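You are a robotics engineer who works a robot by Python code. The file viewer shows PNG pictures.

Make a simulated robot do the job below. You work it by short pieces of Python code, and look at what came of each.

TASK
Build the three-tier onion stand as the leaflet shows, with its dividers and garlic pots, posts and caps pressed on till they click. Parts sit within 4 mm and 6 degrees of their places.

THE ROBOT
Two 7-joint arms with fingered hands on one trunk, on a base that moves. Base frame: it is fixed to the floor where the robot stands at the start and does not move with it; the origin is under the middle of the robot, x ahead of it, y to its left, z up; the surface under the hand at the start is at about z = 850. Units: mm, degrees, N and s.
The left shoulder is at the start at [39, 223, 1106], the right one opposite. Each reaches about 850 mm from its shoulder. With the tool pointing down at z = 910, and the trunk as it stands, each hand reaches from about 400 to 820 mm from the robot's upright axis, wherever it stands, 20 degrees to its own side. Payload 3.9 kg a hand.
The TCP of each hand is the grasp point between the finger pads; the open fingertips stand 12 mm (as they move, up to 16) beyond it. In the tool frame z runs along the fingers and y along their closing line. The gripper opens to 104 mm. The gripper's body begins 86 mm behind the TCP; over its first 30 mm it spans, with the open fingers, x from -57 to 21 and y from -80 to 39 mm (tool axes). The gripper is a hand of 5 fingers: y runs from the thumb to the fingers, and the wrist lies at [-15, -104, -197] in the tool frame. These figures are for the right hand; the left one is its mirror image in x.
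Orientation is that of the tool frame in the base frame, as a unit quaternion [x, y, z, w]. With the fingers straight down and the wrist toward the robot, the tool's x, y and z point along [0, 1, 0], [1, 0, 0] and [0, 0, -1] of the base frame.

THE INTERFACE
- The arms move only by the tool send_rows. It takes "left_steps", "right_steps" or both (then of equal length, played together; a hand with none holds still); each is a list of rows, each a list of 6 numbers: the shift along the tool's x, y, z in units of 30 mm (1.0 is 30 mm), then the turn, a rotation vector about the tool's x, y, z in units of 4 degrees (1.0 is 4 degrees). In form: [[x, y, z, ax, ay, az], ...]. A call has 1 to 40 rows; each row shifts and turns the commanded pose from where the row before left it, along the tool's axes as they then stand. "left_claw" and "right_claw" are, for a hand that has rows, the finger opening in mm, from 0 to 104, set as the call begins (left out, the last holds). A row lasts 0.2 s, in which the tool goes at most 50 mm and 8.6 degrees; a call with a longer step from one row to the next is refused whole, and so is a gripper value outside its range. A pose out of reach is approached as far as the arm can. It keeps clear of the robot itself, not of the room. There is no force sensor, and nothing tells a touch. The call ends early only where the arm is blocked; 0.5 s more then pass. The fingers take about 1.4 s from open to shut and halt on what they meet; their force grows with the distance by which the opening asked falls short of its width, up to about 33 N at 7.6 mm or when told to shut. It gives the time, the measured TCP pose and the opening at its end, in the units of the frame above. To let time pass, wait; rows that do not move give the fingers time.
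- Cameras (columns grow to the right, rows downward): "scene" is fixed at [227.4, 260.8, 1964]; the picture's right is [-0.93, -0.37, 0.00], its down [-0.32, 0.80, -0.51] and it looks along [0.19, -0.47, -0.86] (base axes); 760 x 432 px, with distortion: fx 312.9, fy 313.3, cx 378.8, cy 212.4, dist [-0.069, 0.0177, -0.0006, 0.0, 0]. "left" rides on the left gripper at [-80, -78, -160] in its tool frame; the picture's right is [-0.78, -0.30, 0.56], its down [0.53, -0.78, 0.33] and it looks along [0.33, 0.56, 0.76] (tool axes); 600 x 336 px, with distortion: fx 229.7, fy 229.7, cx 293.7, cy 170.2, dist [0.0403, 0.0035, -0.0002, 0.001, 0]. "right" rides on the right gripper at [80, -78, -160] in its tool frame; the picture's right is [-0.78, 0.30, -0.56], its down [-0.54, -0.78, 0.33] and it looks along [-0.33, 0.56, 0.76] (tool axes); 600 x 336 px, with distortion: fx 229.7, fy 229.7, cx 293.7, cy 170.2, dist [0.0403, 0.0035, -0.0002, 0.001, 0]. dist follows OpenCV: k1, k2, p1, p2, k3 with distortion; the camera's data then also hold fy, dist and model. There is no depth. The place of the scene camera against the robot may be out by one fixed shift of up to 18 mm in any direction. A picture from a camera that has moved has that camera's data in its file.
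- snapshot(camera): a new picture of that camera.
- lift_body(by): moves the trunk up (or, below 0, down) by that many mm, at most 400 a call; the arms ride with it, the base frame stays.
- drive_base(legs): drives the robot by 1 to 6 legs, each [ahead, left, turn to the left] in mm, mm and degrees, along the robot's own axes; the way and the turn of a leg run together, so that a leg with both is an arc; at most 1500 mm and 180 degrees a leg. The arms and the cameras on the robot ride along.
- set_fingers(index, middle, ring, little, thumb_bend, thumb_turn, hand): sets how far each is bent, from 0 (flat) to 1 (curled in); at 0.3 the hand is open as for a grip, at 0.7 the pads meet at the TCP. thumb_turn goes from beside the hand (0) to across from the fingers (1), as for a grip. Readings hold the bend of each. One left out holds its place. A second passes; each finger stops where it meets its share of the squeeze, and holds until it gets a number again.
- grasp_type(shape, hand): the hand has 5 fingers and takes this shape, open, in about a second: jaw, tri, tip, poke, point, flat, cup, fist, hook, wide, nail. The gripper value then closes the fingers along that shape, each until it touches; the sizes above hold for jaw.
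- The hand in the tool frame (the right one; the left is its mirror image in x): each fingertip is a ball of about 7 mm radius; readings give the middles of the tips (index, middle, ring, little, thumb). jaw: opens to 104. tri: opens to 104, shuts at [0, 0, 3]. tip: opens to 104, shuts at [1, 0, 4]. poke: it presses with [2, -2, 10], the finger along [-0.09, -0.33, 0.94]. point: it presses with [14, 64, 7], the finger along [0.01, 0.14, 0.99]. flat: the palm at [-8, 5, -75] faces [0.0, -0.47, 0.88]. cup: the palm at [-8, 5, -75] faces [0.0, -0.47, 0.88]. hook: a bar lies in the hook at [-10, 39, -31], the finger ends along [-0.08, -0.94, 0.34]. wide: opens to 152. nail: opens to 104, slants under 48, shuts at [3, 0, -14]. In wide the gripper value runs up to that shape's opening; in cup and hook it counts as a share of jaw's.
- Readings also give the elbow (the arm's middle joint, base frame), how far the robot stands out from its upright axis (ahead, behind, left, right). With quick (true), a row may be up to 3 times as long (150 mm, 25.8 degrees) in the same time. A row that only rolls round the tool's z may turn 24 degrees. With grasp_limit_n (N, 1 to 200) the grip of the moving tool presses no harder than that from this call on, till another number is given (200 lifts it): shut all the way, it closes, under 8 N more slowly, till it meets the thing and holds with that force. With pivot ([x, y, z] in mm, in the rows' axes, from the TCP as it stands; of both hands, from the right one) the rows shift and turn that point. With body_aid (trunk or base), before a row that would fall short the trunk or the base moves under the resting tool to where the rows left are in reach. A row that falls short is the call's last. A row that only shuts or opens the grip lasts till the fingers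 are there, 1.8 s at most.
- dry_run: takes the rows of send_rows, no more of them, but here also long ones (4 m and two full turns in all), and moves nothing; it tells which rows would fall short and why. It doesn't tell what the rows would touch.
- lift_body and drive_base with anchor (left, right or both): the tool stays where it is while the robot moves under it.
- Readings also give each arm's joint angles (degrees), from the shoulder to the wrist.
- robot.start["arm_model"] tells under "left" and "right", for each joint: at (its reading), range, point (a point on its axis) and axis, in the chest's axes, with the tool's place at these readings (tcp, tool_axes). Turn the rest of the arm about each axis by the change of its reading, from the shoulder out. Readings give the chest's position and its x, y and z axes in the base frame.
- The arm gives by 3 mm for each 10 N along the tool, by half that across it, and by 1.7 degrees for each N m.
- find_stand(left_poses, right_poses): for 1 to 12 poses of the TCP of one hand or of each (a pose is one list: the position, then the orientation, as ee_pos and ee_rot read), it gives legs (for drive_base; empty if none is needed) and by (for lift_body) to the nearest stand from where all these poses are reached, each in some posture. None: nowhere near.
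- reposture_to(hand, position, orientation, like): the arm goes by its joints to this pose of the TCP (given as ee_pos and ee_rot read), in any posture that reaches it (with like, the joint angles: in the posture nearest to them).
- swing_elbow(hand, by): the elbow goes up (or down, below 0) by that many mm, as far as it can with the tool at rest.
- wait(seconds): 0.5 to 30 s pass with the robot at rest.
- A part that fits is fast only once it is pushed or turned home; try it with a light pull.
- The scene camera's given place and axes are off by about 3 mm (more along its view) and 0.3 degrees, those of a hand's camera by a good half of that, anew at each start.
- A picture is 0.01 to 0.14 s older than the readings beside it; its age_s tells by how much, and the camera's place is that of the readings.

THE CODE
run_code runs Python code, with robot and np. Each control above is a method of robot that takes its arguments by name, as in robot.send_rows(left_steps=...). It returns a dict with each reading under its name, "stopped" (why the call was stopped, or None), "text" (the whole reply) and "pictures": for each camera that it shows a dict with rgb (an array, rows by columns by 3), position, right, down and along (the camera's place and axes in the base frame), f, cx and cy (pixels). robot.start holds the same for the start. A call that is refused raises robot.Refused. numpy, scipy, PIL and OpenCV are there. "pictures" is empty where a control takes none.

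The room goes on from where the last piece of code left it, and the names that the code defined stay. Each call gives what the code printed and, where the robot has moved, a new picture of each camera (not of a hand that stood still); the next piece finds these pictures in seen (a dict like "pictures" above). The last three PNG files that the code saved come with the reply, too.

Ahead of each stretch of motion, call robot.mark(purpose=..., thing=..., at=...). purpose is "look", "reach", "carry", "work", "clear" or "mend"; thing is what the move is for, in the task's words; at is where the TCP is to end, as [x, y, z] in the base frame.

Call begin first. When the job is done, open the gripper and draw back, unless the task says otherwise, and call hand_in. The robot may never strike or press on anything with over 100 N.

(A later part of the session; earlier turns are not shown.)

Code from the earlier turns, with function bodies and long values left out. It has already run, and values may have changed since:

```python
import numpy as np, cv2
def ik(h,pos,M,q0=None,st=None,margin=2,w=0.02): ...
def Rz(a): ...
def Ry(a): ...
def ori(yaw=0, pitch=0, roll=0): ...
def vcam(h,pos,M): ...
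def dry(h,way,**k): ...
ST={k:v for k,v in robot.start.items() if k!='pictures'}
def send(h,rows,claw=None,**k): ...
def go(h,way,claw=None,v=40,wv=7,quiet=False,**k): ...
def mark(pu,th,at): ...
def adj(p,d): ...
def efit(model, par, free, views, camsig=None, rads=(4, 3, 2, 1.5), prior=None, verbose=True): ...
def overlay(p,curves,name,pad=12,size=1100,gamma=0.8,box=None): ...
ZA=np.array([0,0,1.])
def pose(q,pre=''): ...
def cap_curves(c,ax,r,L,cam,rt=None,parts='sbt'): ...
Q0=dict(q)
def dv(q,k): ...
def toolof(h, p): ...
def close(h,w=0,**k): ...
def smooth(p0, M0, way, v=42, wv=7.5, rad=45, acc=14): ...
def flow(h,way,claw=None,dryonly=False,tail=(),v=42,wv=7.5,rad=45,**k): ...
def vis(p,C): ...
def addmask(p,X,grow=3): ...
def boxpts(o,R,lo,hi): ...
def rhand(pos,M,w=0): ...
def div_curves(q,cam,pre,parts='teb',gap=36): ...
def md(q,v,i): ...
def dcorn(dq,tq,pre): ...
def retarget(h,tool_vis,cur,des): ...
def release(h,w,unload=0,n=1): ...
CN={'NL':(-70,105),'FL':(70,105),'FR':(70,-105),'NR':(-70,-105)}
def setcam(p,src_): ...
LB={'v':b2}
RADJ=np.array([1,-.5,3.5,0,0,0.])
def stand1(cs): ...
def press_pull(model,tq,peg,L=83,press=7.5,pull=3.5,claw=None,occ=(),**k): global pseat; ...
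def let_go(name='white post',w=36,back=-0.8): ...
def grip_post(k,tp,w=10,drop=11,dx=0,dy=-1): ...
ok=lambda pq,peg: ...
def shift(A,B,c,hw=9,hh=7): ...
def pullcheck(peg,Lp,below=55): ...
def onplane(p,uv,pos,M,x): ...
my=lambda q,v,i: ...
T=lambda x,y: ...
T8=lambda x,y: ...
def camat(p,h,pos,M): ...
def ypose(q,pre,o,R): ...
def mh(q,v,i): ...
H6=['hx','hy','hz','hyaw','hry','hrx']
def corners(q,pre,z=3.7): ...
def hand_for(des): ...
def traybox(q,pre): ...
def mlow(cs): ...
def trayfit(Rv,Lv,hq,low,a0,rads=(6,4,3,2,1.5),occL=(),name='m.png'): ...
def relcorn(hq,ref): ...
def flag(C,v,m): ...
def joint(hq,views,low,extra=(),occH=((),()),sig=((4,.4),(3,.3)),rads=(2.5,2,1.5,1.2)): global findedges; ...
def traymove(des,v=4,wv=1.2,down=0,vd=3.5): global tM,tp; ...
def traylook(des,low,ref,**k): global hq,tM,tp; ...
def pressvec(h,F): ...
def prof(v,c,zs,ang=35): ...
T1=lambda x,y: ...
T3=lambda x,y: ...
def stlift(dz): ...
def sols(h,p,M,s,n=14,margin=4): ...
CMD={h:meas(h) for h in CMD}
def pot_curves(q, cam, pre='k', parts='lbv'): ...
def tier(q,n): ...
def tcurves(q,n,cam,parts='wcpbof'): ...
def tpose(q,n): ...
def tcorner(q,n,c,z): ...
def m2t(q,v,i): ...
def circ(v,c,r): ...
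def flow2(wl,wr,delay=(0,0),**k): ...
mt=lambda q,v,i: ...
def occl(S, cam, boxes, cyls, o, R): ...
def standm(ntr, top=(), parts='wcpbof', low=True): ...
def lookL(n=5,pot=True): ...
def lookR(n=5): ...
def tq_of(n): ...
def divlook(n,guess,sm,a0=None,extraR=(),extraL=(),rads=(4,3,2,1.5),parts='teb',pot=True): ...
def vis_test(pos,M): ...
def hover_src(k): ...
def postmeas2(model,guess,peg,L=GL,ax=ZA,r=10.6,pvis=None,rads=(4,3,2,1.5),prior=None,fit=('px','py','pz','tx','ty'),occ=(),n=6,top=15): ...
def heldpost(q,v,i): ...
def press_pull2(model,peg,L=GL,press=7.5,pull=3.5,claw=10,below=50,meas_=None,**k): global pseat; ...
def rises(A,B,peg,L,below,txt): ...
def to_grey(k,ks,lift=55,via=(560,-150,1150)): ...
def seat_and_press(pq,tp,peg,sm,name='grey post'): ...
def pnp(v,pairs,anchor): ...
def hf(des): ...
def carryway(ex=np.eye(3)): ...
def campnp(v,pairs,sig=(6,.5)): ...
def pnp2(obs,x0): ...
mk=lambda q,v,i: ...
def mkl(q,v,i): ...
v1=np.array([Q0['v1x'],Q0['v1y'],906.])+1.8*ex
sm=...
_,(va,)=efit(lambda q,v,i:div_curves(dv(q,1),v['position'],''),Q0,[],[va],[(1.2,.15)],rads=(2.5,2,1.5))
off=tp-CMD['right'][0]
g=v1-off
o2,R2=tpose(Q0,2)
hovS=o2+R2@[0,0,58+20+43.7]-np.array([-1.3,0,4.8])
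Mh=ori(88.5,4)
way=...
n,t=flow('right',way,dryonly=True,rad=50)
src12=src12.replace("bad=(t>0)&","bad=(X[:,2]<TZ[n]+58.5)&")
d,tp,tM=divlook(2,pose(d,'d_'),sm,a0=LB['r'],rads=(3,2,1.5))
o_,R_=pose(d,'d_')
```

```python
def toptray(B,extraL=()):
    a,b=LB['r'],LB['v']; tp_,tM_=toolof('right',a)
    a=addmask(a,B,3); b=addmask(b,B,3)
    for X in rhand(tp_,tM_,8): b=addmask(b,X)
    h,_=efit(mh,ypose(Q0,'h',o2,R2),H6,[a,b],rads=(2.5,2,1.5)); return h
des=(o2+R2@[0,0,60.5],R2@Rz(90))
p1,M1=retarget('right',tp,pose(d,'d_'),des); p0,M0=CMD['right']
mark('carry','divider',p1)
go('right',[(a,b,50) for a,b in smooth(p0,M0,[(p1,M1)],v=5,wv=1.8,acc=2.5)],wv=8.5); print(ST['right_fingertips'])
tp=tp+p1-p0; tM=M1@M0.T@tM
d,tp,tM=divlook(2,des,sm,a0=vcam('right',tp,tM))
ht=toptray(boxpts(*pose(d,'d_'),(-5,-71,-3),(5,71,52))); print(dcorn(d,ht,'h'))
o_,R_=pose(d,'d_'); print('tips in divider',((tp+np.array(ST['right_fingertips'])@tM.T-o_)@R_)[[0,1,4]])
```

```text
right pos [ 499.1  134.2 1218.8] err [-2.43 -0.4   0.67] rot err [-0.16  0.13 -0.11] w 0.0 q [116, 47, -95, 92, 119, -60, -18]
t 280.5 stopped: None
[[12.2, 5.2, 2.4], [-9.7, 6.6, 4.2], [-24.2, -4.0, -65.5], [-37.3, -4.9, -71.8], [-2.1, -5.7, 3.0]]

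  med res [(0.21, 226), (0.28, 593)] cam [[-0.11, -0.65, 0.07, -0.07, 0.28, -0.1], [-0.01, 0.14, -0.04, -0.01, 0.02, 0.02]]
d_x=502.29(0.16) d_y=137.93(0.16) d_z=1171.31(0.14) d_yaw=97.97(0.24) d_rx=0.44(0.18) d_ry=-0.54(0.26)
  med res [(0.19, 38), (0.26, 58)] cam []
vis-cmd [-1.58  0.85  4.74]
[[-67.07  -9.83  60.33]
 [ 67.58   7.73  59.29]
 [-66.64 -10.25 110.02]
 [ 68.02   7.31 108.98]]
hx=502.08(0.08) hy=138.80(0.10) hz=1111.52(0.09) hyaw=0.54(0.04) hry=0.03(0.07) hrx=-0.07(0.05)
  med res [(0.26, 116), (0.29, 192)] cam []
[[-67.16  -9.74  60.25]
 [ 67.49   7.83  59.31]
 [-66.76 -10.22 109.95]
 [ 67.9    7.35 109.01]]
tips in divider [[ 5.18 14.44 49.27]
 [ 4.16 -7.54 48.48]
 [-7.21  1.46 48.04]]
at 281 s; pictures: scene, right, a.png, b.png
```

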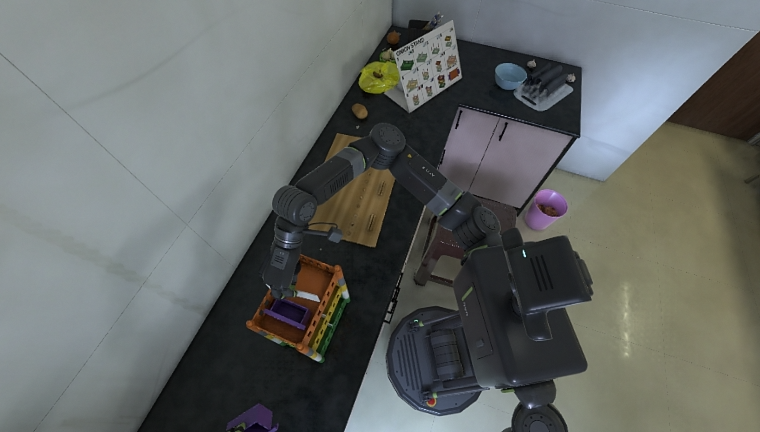

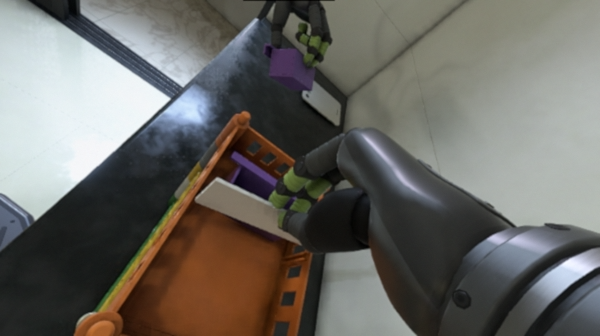

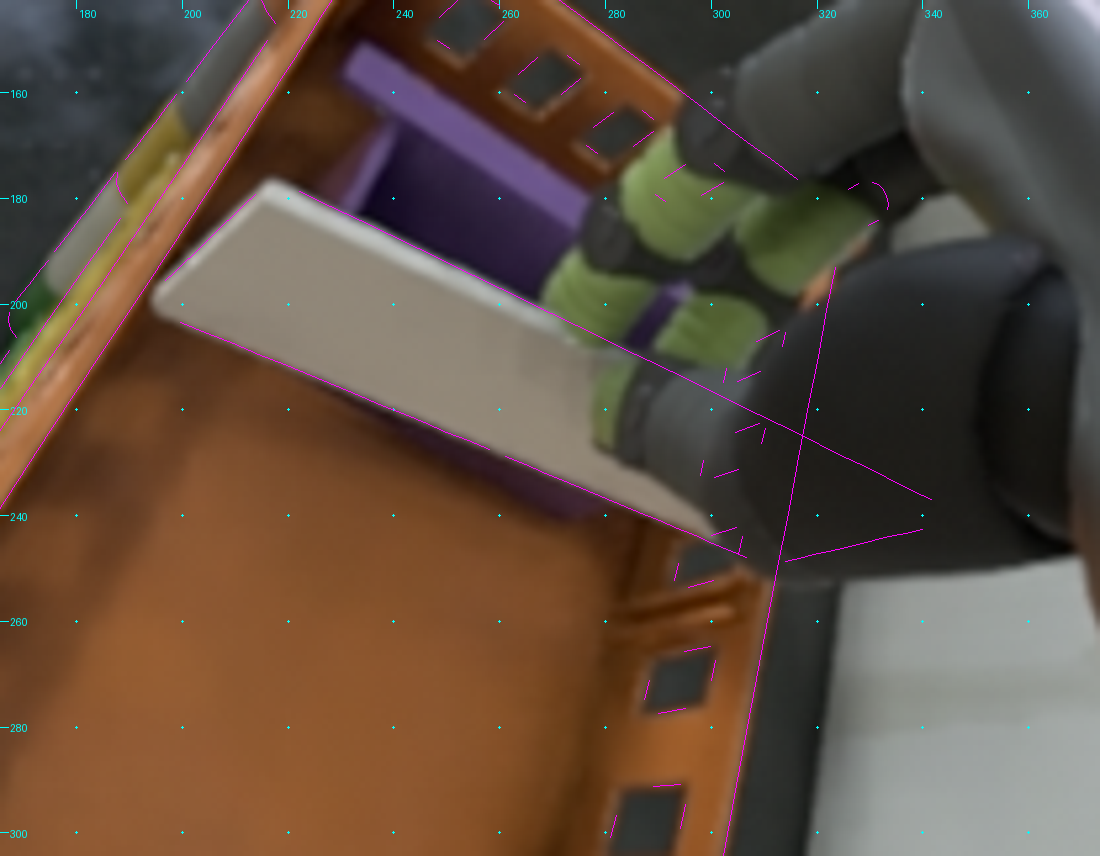

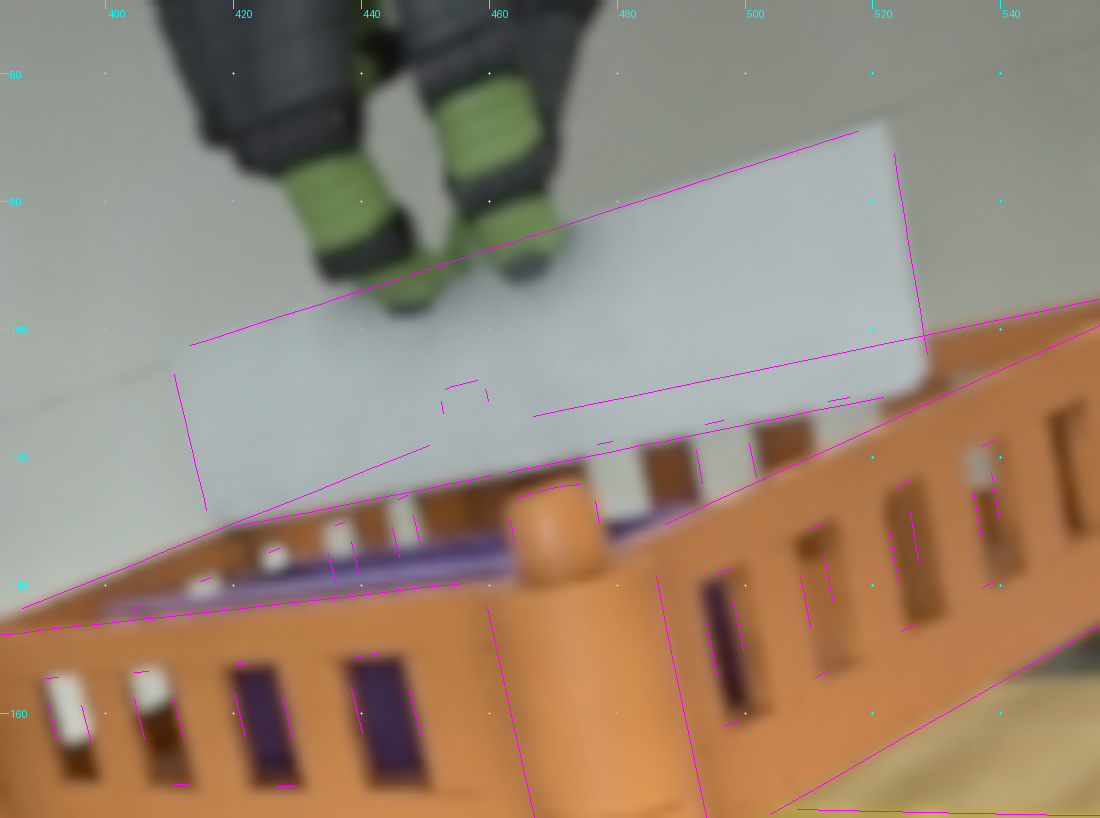

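```python
o2h,R2h=pose(ht,'h')
des=(o2h+R2h@[0,0,59.3],R2h@Rz(90))
p1,M1=retarget('right',tp,pose(d,'d_'),des); p0,M0=CMD['right']
go('right',[(p1,M1)],wv=2.6); print(ST['right_fingertips'])
tp=tp+p1-p0; tM=M1@M0.T@tM
d,tp,tM=divlook(2,des,sm,a0=vcam('right',tp,tM),rads=(5,4,3,2,1.5))
print(dcorn(d,ht,'h'))
o_,R_=pose(d,'d_'); print('tips in divider',((tp+np.array(ST['right_fingertips'])@tM.T-o_)@R_)[[0,1,4]])
```

```text
right pos [ 500.1  136.2 1218.4] err [-0.59 -0.23  0.75] rot err [-0.03  0.21  0.28] w 0.0 q [120, 47, -99, 95, 114, -57, -7]
t 281.6 stopped: None
[[9.7, 5.9, 3.9], [-9.7, 6.6, 4.2], [-24.2, -4.0, -65.5], [-37.3, -4.9, -71.8], [-1.2, -4.7, 2.0]]

  med res [(0.14, 200), (0.26, 587)] cam [[0.61, 1.02, 0.91, -0.11, 0.14, 0.26], [-0.2, 0.26, -0.13, -0.03, -0.01, -0.01]]
d_x=502.65(0.12) d_y=138.79(0.13) d_z=1171.77(0.13) d_yaw=86.17(0.16) d_rx=-0.65(0.17) d_ry=2.13(0.25)
  med res [(0.07, 40), (0.2, 56)] cam []
vis-cmd [-1.7   2.03  5.26]
[[-67.08   4.95  59.5 ]
 [ 68.32  -5.33  61.04]
 [-67.5    6.83 109.17]
 [ 67.9   -3.45 110.7 ]]
[[-67.17   5.04  59.45]
 [ 68.23  -5.24  61.05]
 [-67.62   6.86 109.11]
 [ 67.78  -3.42 110.71]]
tips in divider [[ 4.29 12.42 47.88]
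 [ 4.26 -6.99 48.12]
 [-6.89  1.96 48.5 ]]
at 282 s; pictures: scene, right, a.png, b.png
```

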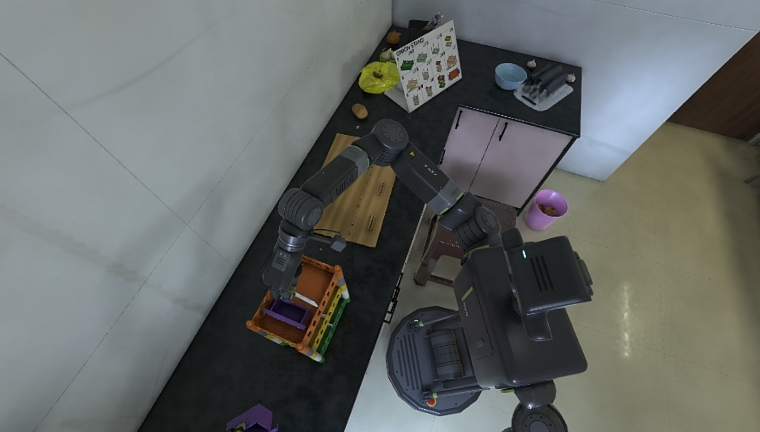

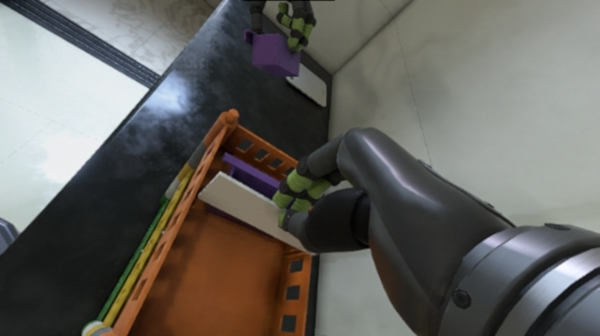

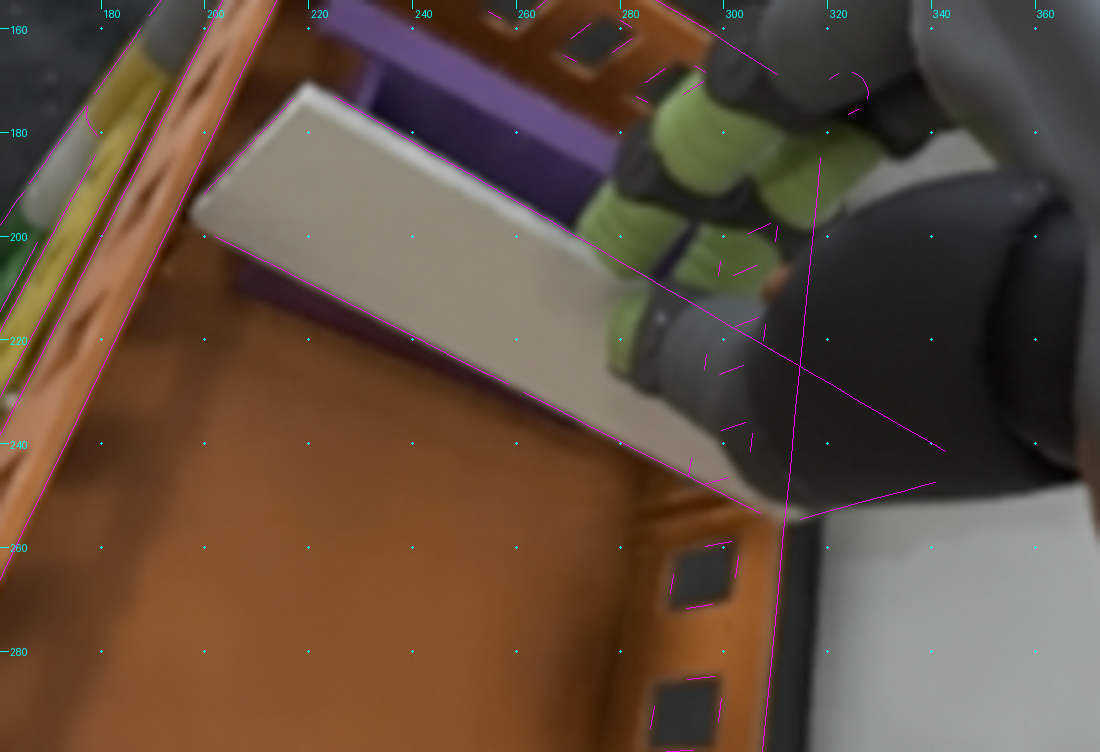

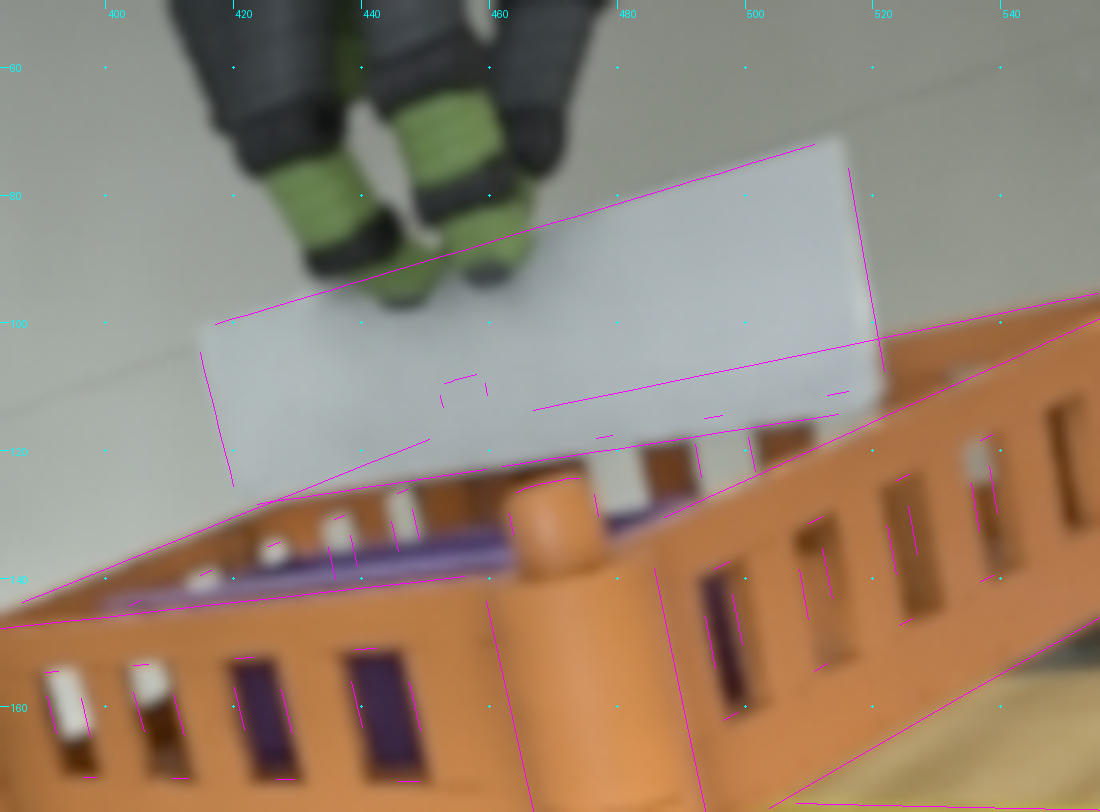

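```python
def divtry(z=59.3,wv=1.1):
    global d,tp,tM
    des=(o2h+R2h@[0,0,z],R2h@Rz(90))
    p1,M1=retarget('right',tp,pose(d,'d_'),des); p0,M0=CMD['right']
    go('right',[(p1,M1)],wv=wv,v=3); print(ST['right_fingertips'])
    tp=tp+p1-p0; tM=M1@M0.T@tM
    d,tp,tM=divlook(2,des,sm,a0=vcam('right',tp,tM),rads=(5,4,3,2,1.5))
    c=dcorn(d,ht,'h'); print(c); o_,R_=pose(d,'d_'); print('tips in divider',((tp+np.array(ST['right_fingertips'])@tM.T-o_)@R_)[[0,1,4]])
    return c
def divdown(dz,v=5):
    global d,tp,tM
    o_,R_=pose(d,'d_'); z=(o_-o2h)[2]
    p1,M1=retarget('right',tp,(o_,R_),(o2h+R2h@[0,0,z-1],R2h@Rz(90))); p0,M0=CMD['right']
    go('right',[(p1,M1),(p1-[0,0,dz-1],M1,v)],wv=1.2,v=3); print(ST['right_fingertips'])
    tp=tp+CMD['right'][0]-p0; tM=M1@M0.T@tM
    d,tp,tM=divlook(2,(o2h+R2h@[0,0,z-dz],R2h@Rz(90)),sm,a0=vcam('right',tp,tM),rads=(5,4,3,2,1.5))
    c=dcorn(d,ht,'h'); print(c); o_,R_=pose(d,'d_'); print('tips in divider',((tp+np.array(ST['right_fingertips'])@tM.T-o_)@R_)[[0,1,4]])
    return c
c=divtry()
if np.abs(c[:2,1]).max()<1.5 and abs(c[:2,0].mean())<1.2:
    mark('work','divider',CMD['right'][0]-[0,0,50]); c=divdown(14)
```

```text
right pos [ 498.4  133.3 1217.3] err [-2.42 -1.11  0.61] rot err [-0.2  -0.06  0.01] w 0.0 q [117, 48, -97, 94, 118, -57, -14]
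t 283.1 stopped: None
[[7.5, 6.5, 3.7], [-9.7, 6.6, 4.2], [-24.2, -4.0, -65.5], [-37.3, -4.9, -71.8], [-1.2, -4.7, 2.0]]

  med res [(0.19, 238), (0.27, 589)] cam [[-0.34, 0.63, 0.35, -0.22, -0.09, -0.29], [0.18, -0.19, 0.19, 0.02, 0.01, 0.01]]
d_x=503.41(0.13) d_y=138.36(0.14) d_z=1170.88(0.14) d_yaw=88.77(0.20) d_rx=-0.60(0.18) d_ry=0.20(0.26)
  med res [(0.08, 40), (0.19, 51)] cam []
vis-cmd [-1.31  1.66  5.38]
[[-66.49   1.47  58.66]
 [ 69.24  -2.73  60.1 ]
 [-67.01   1.66 108.36]
 [ 68.72  -2.54 109.79]]
[[-66.58   1.57  58.6 ]
 [ 69.15  -2.63  60.11]
 [-67.13   1.69 108.3 ]
 [ 68.6   -2.51 109.81]]
tips in divider [[ 4.51 10.68 48.37]
 [ 4.45 -6.53 48.12]
 [-6.93  2.13 48.6 ]]
at 283 s; pictures: scene, right, a.png, b.png
```

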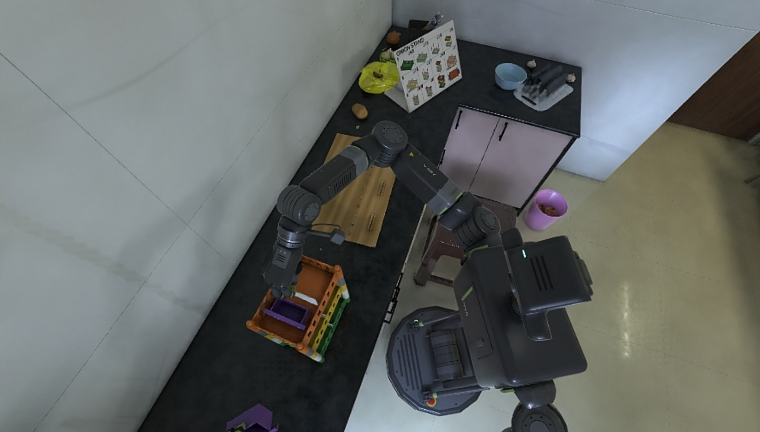

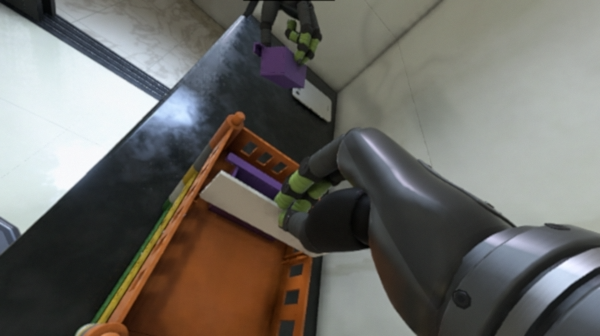

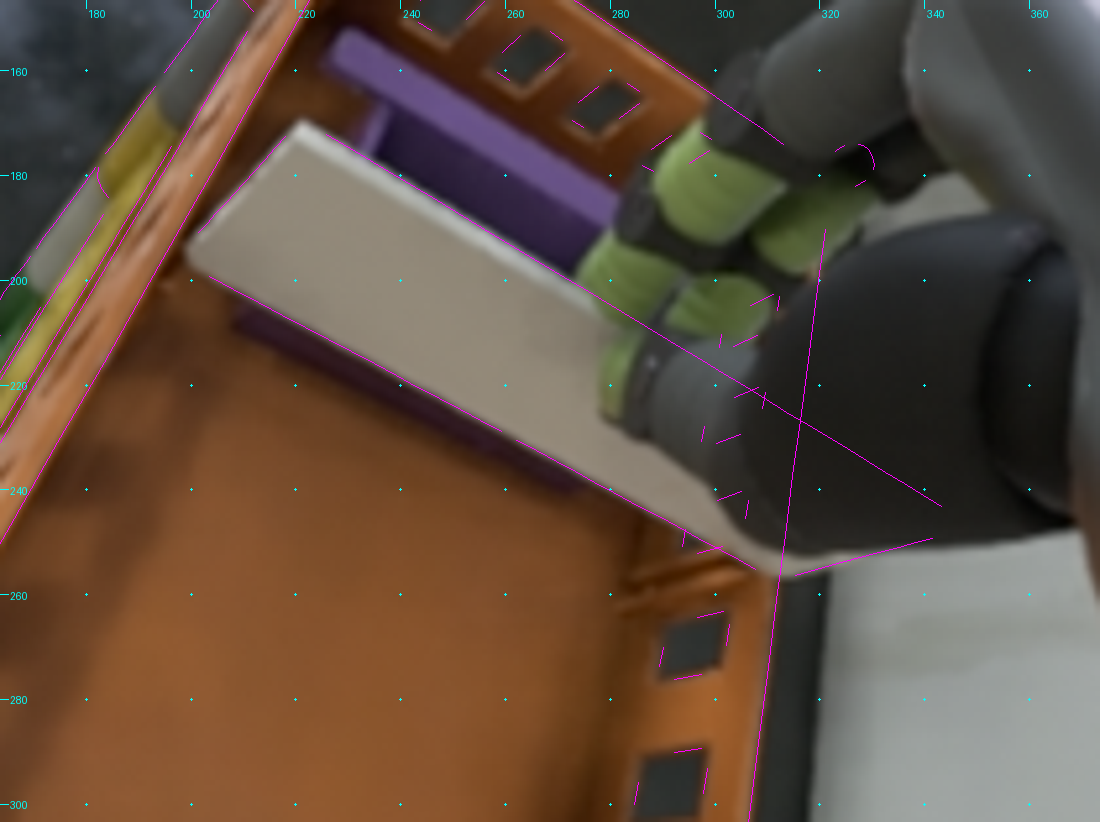

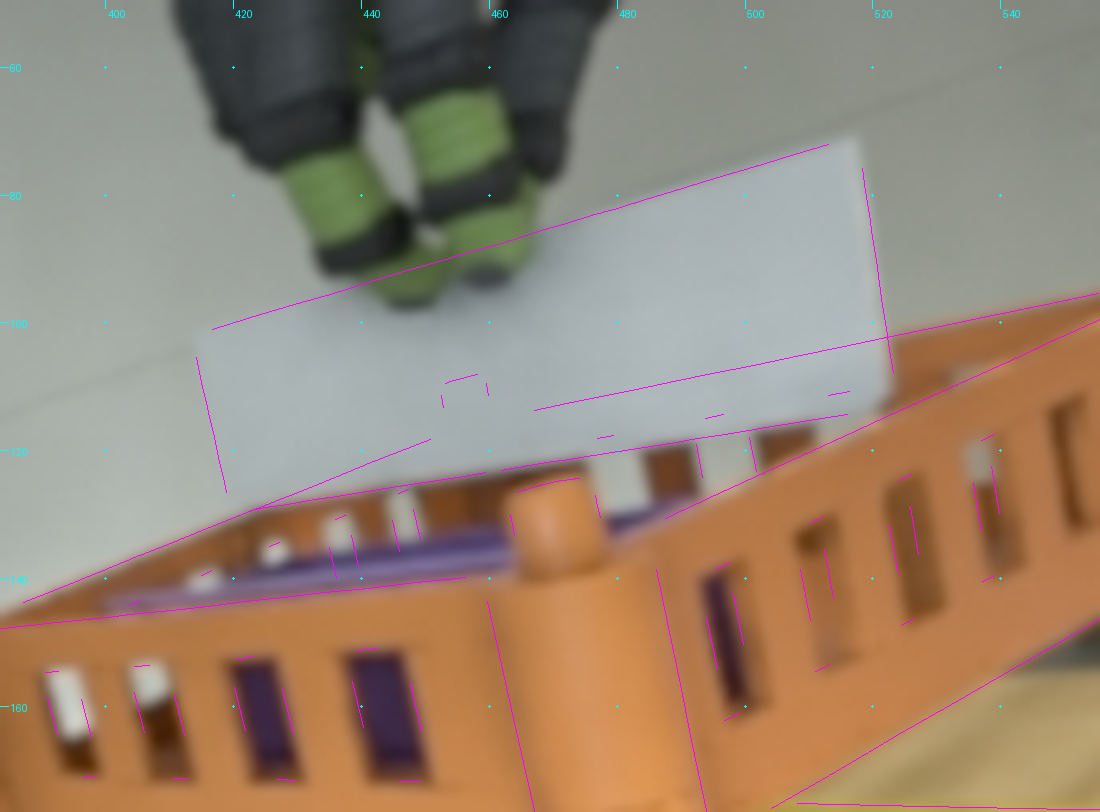

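```python
d['d_yaw']-=0.4
mark('work','divider',CMD['right'][0]-[0,0,50]); c=divdown(14,v=4.5)
```

```text
right pos [ 498.5  134.4 1202.3] err [-1.69 -0.28 -0.42] rot err [-0.01 -0.06  0.07] w 0.0 q [115, 49, -96, 94, 118, -56, -17]
t 284.5 stopped: None
[[7.5, 6.5, 3.7], [-9.7, 6.6, 4.2], [-24.2, -4.0, -65.5], [-37.3, -4.9, -71.8], [-0.8, -5.1, 2.4]]

  med res [(0.22, 194), (0.25, 565)] cam [[0.3, -0.29, -0.53, 0.03, -0.14, 0.09], [-0.14, 0.2, -0.21, -0.01, -0.01, 0.01]]
d_x=502.22(0.15) d_y=138.55(0.15) d_z=1157.29(0.15) d_yaw=90.33(0.22) d_rx=0.08(0.20) d_ry=-0.24(0.27)
  med res [(0.07, 37), (0.15, 40)] cam []
vis-cmd [-0.81  1.57  5.1 ]
[[-67.71  -0.17  45.88]
 [ 68.08  -0.68  45.69]
 [-67.65  -0.38  95.58]
 [ 68.15  -0.88  95.39]]
[[-67.8   -0.06  45.81]
 [ 68.    -0.56  45.71]
 [-67.76  -0.34  95.51]
 [ 68.04  -0.83  95.41]]
tips in divider [[ 4.88 10.37 47.63]
 [ 5.03 -6.84 47.43]
 [-6.8   2.08 47.48]]
at 284 s; pictures: scene, right, a.png, b.png
```

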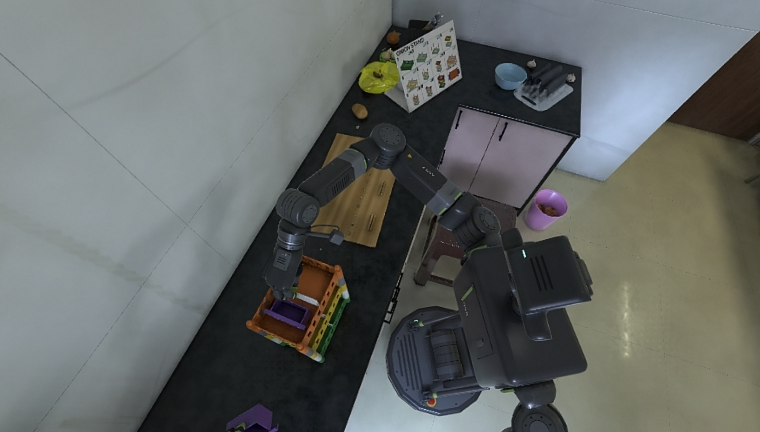

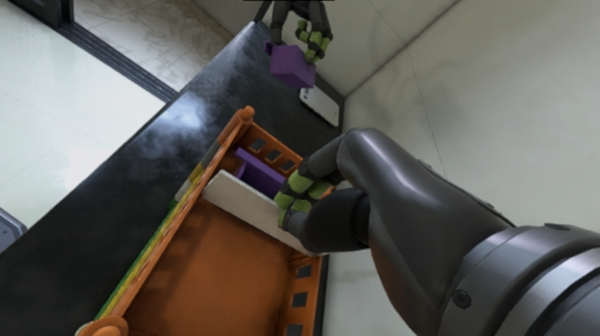

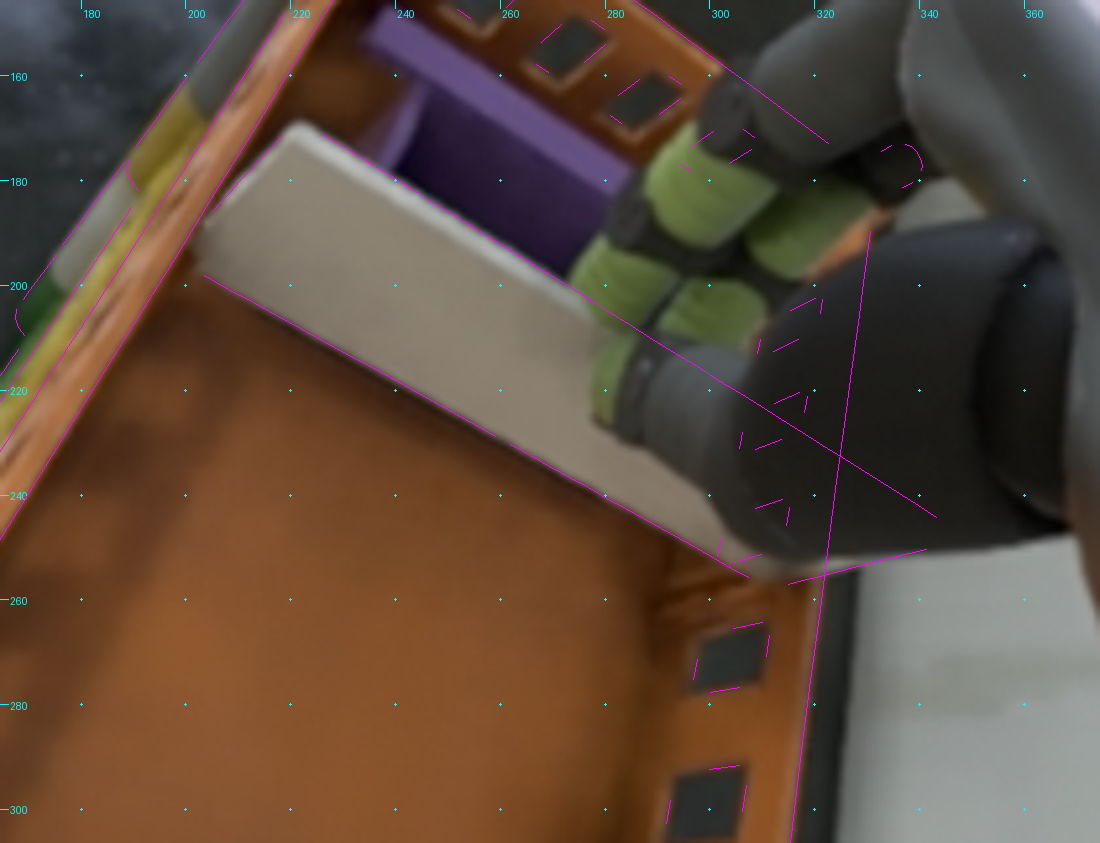

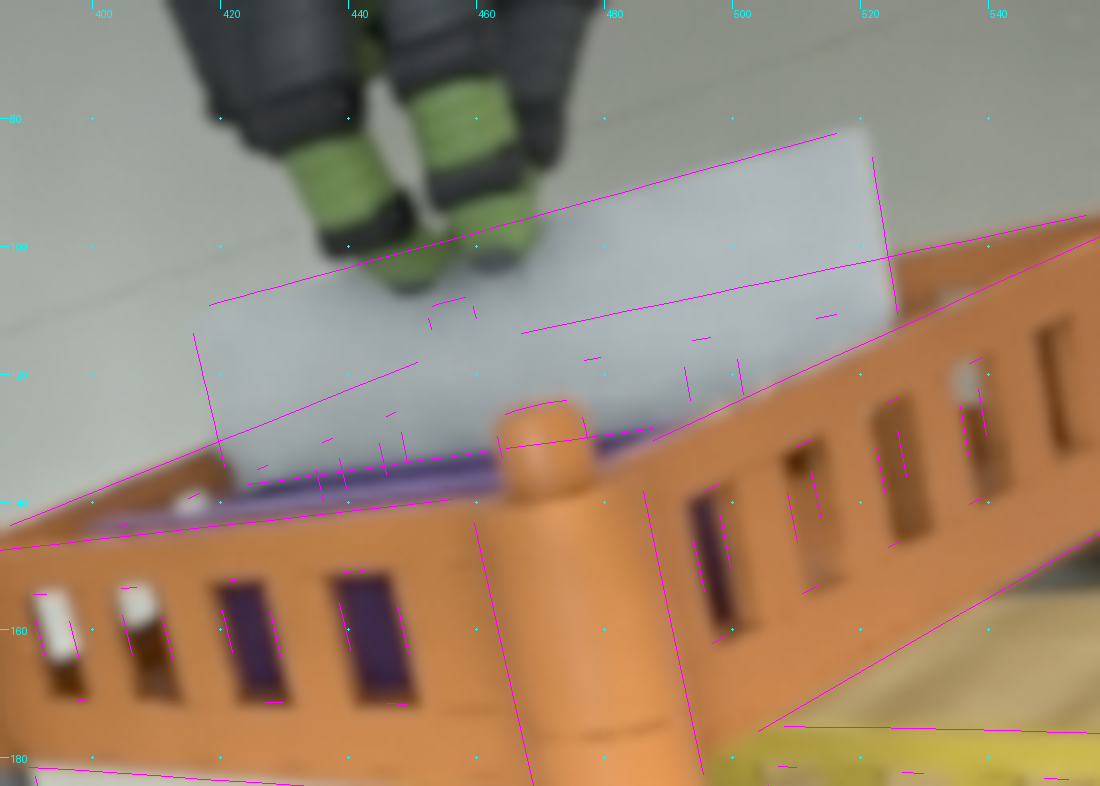

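```python
p0,M0=CMD['right']
go('right',[(p0-[0,0,30],None,7),(p0-[0,0,39.5],None,3.3)]); print(ST['right_fingertips'])
tp=tp-[0,0,38.5]
d,tp,tM=divlook(2,(o2h+R2h@[0,0,7.7],R2h@Rz(90)),sm,a0=vcam('right',tp,tM))
print(dcorn(d,ht,'h'))
```

```text
right pos [ 497.9  134.1 1164.6] err [-2.29 -0.58  1.38] rot err [ 0.11 -0.06  0.08] w 0.0 q [111, 50, -98, 98, 116, -52, -18]
t 286.3 stopped: None
[[9.3, 5.6, 4.1], [-9.9, 5.7, 3.4], [-24.2, -4.0, -65.5], [-37.3, -4.9, -71.8], [0.0, -4.5, 3.2]]

  med res [(0.19, 192), (0.27, 528)] cam [[-0.48, -0.59, 0.36, 0.24, -0.03, -0.09], [0.16, 0.3, -0.46, -0.07, -0.01, -0.05]]
d_x=502.38(0.89) d_y=138.32(0.25) d_z=1120.91(0.37) d_yaw=89.55(0.36) d_rx=-1.71(0.39) d_ry=-0.98(0.35)
  med res [(0.1, 28), (0.4, 12)] cam []
vis-cmd [-1.05  1.48  6.93]
[[-67.51   0.56   7.39]
 [ 68.2   -1.87  11.44]
 [-69.01  -0.26  57.06]
 [ 66.71  -2.69  61.11]]
[[-67.57   0.72   7.32]
 [ 68.14  -1.71  11.46]
 [-69.1   -0.16  56.99]
 [ 66.62  -2.59  61.13]]
at 286 s; pictures: scene, right, a.png, b.png
```

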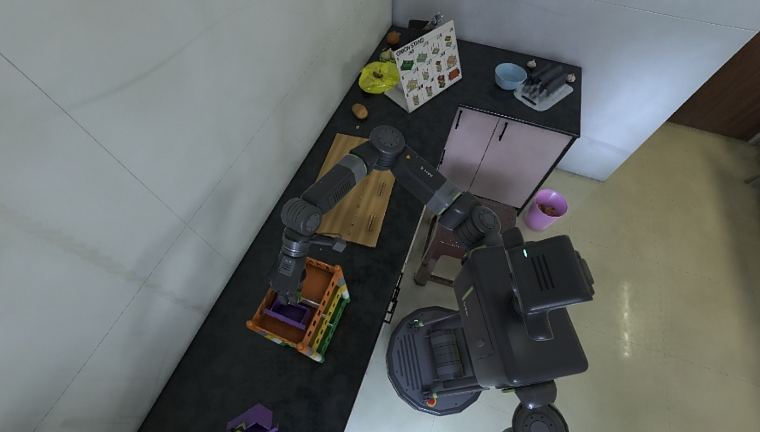

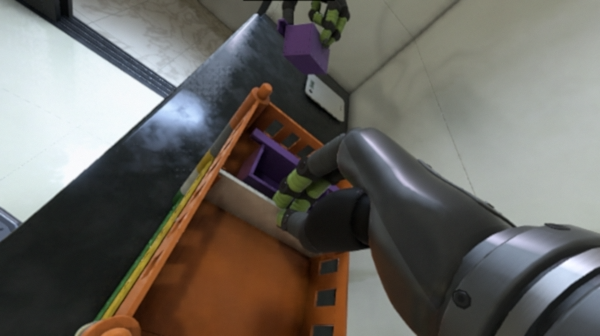

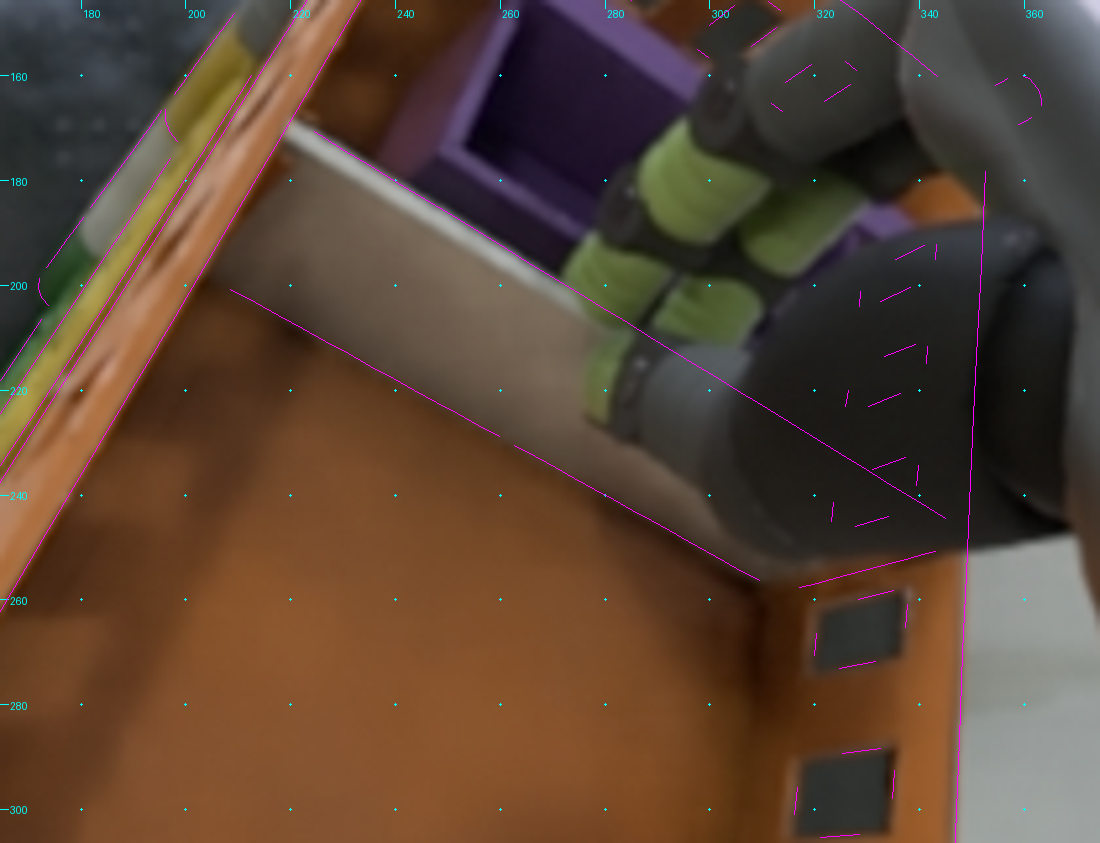

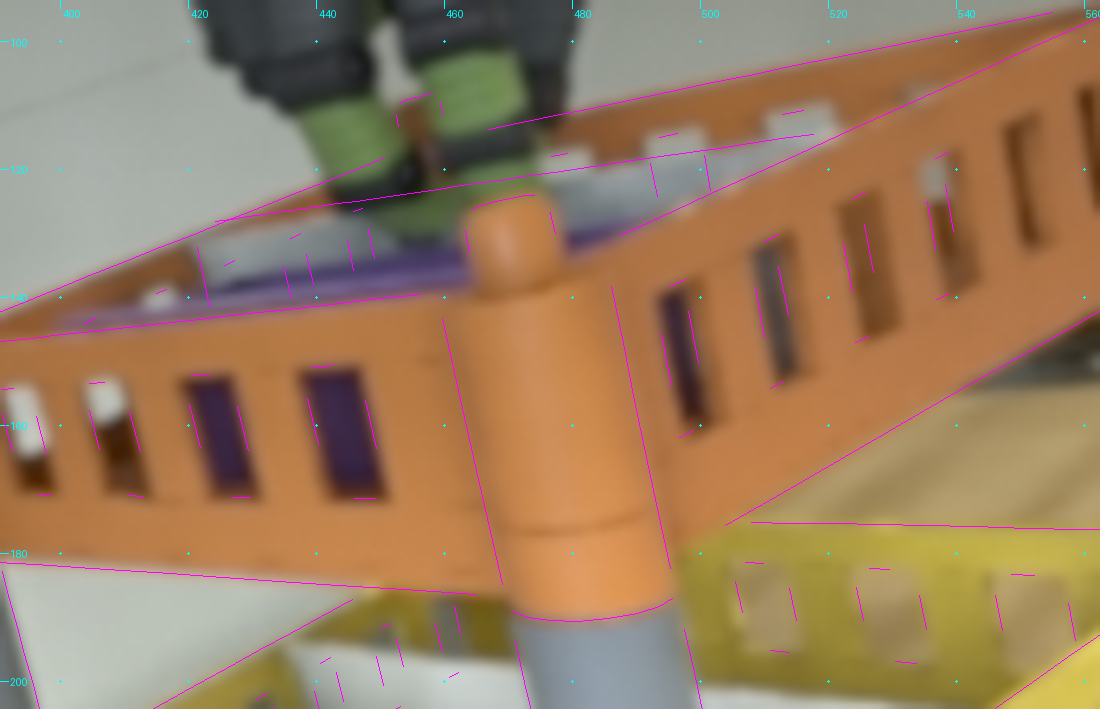

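```python
def capsrc(k): return np.array([Q0[f'c{k}x'],Q0[f'c{k}y'],Q0['bz']])
for k in range(4):
    for yaw in(-20,-30,-40):
        q,e=ik('right',capsrc(k)+[2,1,12],ori(yaw),[131,120,-115,80,80,-55,-5]); print(k,yaw,round(e,1),q.round())
for c in CN:
    for yaw in (30,45):
        q,e=ik('right',tcorner(Q0,2,c,58.7+16+50),ori(yaw)); print(c,yaw,round(e,1),q.round())
p,M=CMD['right']; hovC=capsrc(2)+[2.5,1,23.5+22-3.5]
way=[(p+[0,0,50],None),(np.array([545,-110,1215.]),ori(55)),(hovC+[-5,25,60],ori(-30)),(hovC,ori(-30))]
print(flow('right',way,dryonly=True)); print(dry('right',way+[(hovC-[0,0,32],None)])[:60])
```

```text
0 -20 0.0 [ 137.  118. -133.   67.   65.  -45.   11.]
0 -30 0.0 [ 140.  119. -134.   70.   53.  -50.   28.]
0 -40 0.0 [ 143.  120. -136.   72.   43.  -56.   41.]
1 -20 0.0 [ 143.  115. -136.   53.   74.  -44.   -2.]
1 -30 0.0 [ 141.  115. -137.   58.   63.  -45.   17.]
1 -40 0.0 [ 143.  115. -138.   60.   52.  -49.   34.]
2 -20 0.1 [ 163.  112. -142.   33.   76.  -47.  -22.]
2 -30 0.0 [ 155.  112. -144.   40.   71.  -44.    0.]
2 -40 0.0 [ 153.  112. -145.   44.   60.  -45.   20.]
3 -20 0.0 [ 136.  120. -126.   55.   76.  -46.  -10.]
3 -30 0.0 [ 134.  120. -127.   59.   65.  -45.   10.]
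3 -40 0.0 [ 136.  121. -128.   62.   54.  -49.   27.]
NL 30 0.0 [ 134.   15. -111.   91.   97.  -71.   73.]
NL 45 0.0 [ 132.   20. -108.   92.   98.  -65.   57.]
FL 30 0.0 [ 125.   15. -114.   65.   98.  -67.   49.]
FL 45 0.0 [ 123.   18. -110.   64.  103.  -63.   31.]
FR 30 0.0 [ 130.   52. -107.   97.   89.  -75.   45.]
FR 45 0.0 [ 128.   54. -105.   95.   97.  -70.   26.]
NR 30 0.0 [ 137.   54. -102.  122.   92.  -83.   68.]
NR 45 0.0 [ 134.   58. -100.  121.   96.  -77.   50.]
(25, 'every row is in reach\nright fingertips at the last pose, as now bent (base frame): [[604.0, -667.0, 903.0], [595.0, -683.0, 903.0], [578.0, -691.0, 973.0], [571.0, -701.0, 978.0], [590.0, -669.0, 904.0]]')
every row is in reach
right fingertips at the last pose, as
at 286 s; pictures: scene
```

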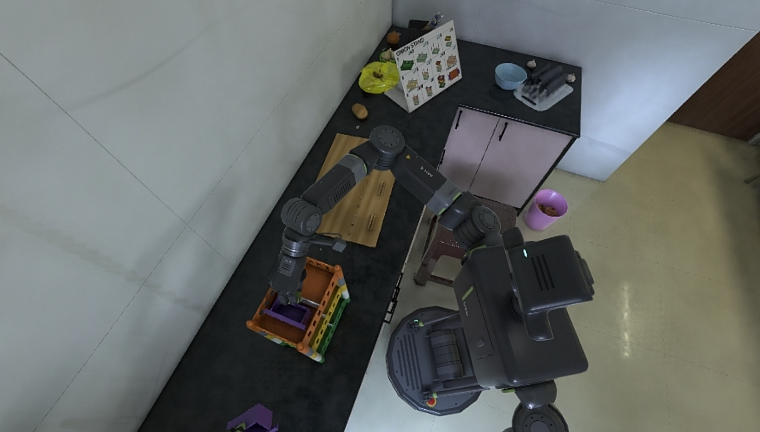

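```python
mark('clear','divider',CMD['right'][0]+[0,0,50])
release('right',11,2.0,n=3)
if ST['right_grip_width']<6: send('right',[[0.]*6]*2); print(ST['right_grip_width'])
mark('reach','red cap',hovC)
flow('right',way,claw=36,rad=35); print(ST['right_fingertips'])
Ra=lookR(6)
def mcs(ks):
    def m(q,v,i):
        C=[]
        for k in ks: C+=cap_curves([q[f'c{k}x'],q[f'c{k}y'],q['bz']],ZA,q['cr'],q['cL'],v['position'])
        return C
    return m
va=adj(Ra,np.array([-2,-1,3.3,0,0,0]))
overlay(va,vis(va,mcs(range(4))(Q0,va,0)),'a.png',size=1100,pad=30)
La=lookL(6); sm=standm(3)
_,(b2,)=efit(sm,Q0,[],[setcam(La,LB['v'])],[(4,.4)],rads=(5,4,3,2,1.5)); LB['v']=b2
dq=ypose(dict(Q0,dl=135.8,dh=49.7,dt=3),'d_',o2h+R2h@[0,0,7.5],R2h@Rz(90))
overlay(b2,div_curves(dq,b2['position'],'d_','t'),'b.png',box=(390,95,560,165),size=1200)
```

```text
right pos [ 497.5  134.5 1165.1] err [-2.69 -0.18 -0.12] rot err [ 0.11 -0.07  0.19] w 12.3 q [111, 50, -98, 98, 116, -52, -18]
t 287.6 stopped: None
right pos [ 593.6 -672.6  905.5] err [-1.58 -1.45  0.39] rot err [-0.1  -0.06  0.  ] w 35.3 q [141, 110, -134, 47, 72, -46, 6]
t 293.9 stopped: None
[[10.2, 25.7, 3.7], [-9.2, 24.4, 3.9], [-25.2, -7.2, -55.0], [-35.7, -8.5, -62.5], [0.5, -25.8, 3.2]]

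  med res [(0.27, 648)] cam [[0.12, -2.24, 1.56, 0.17, 0.04, 0.01]]
at 294 s; pictures: scene, right, a.png, b.png
```

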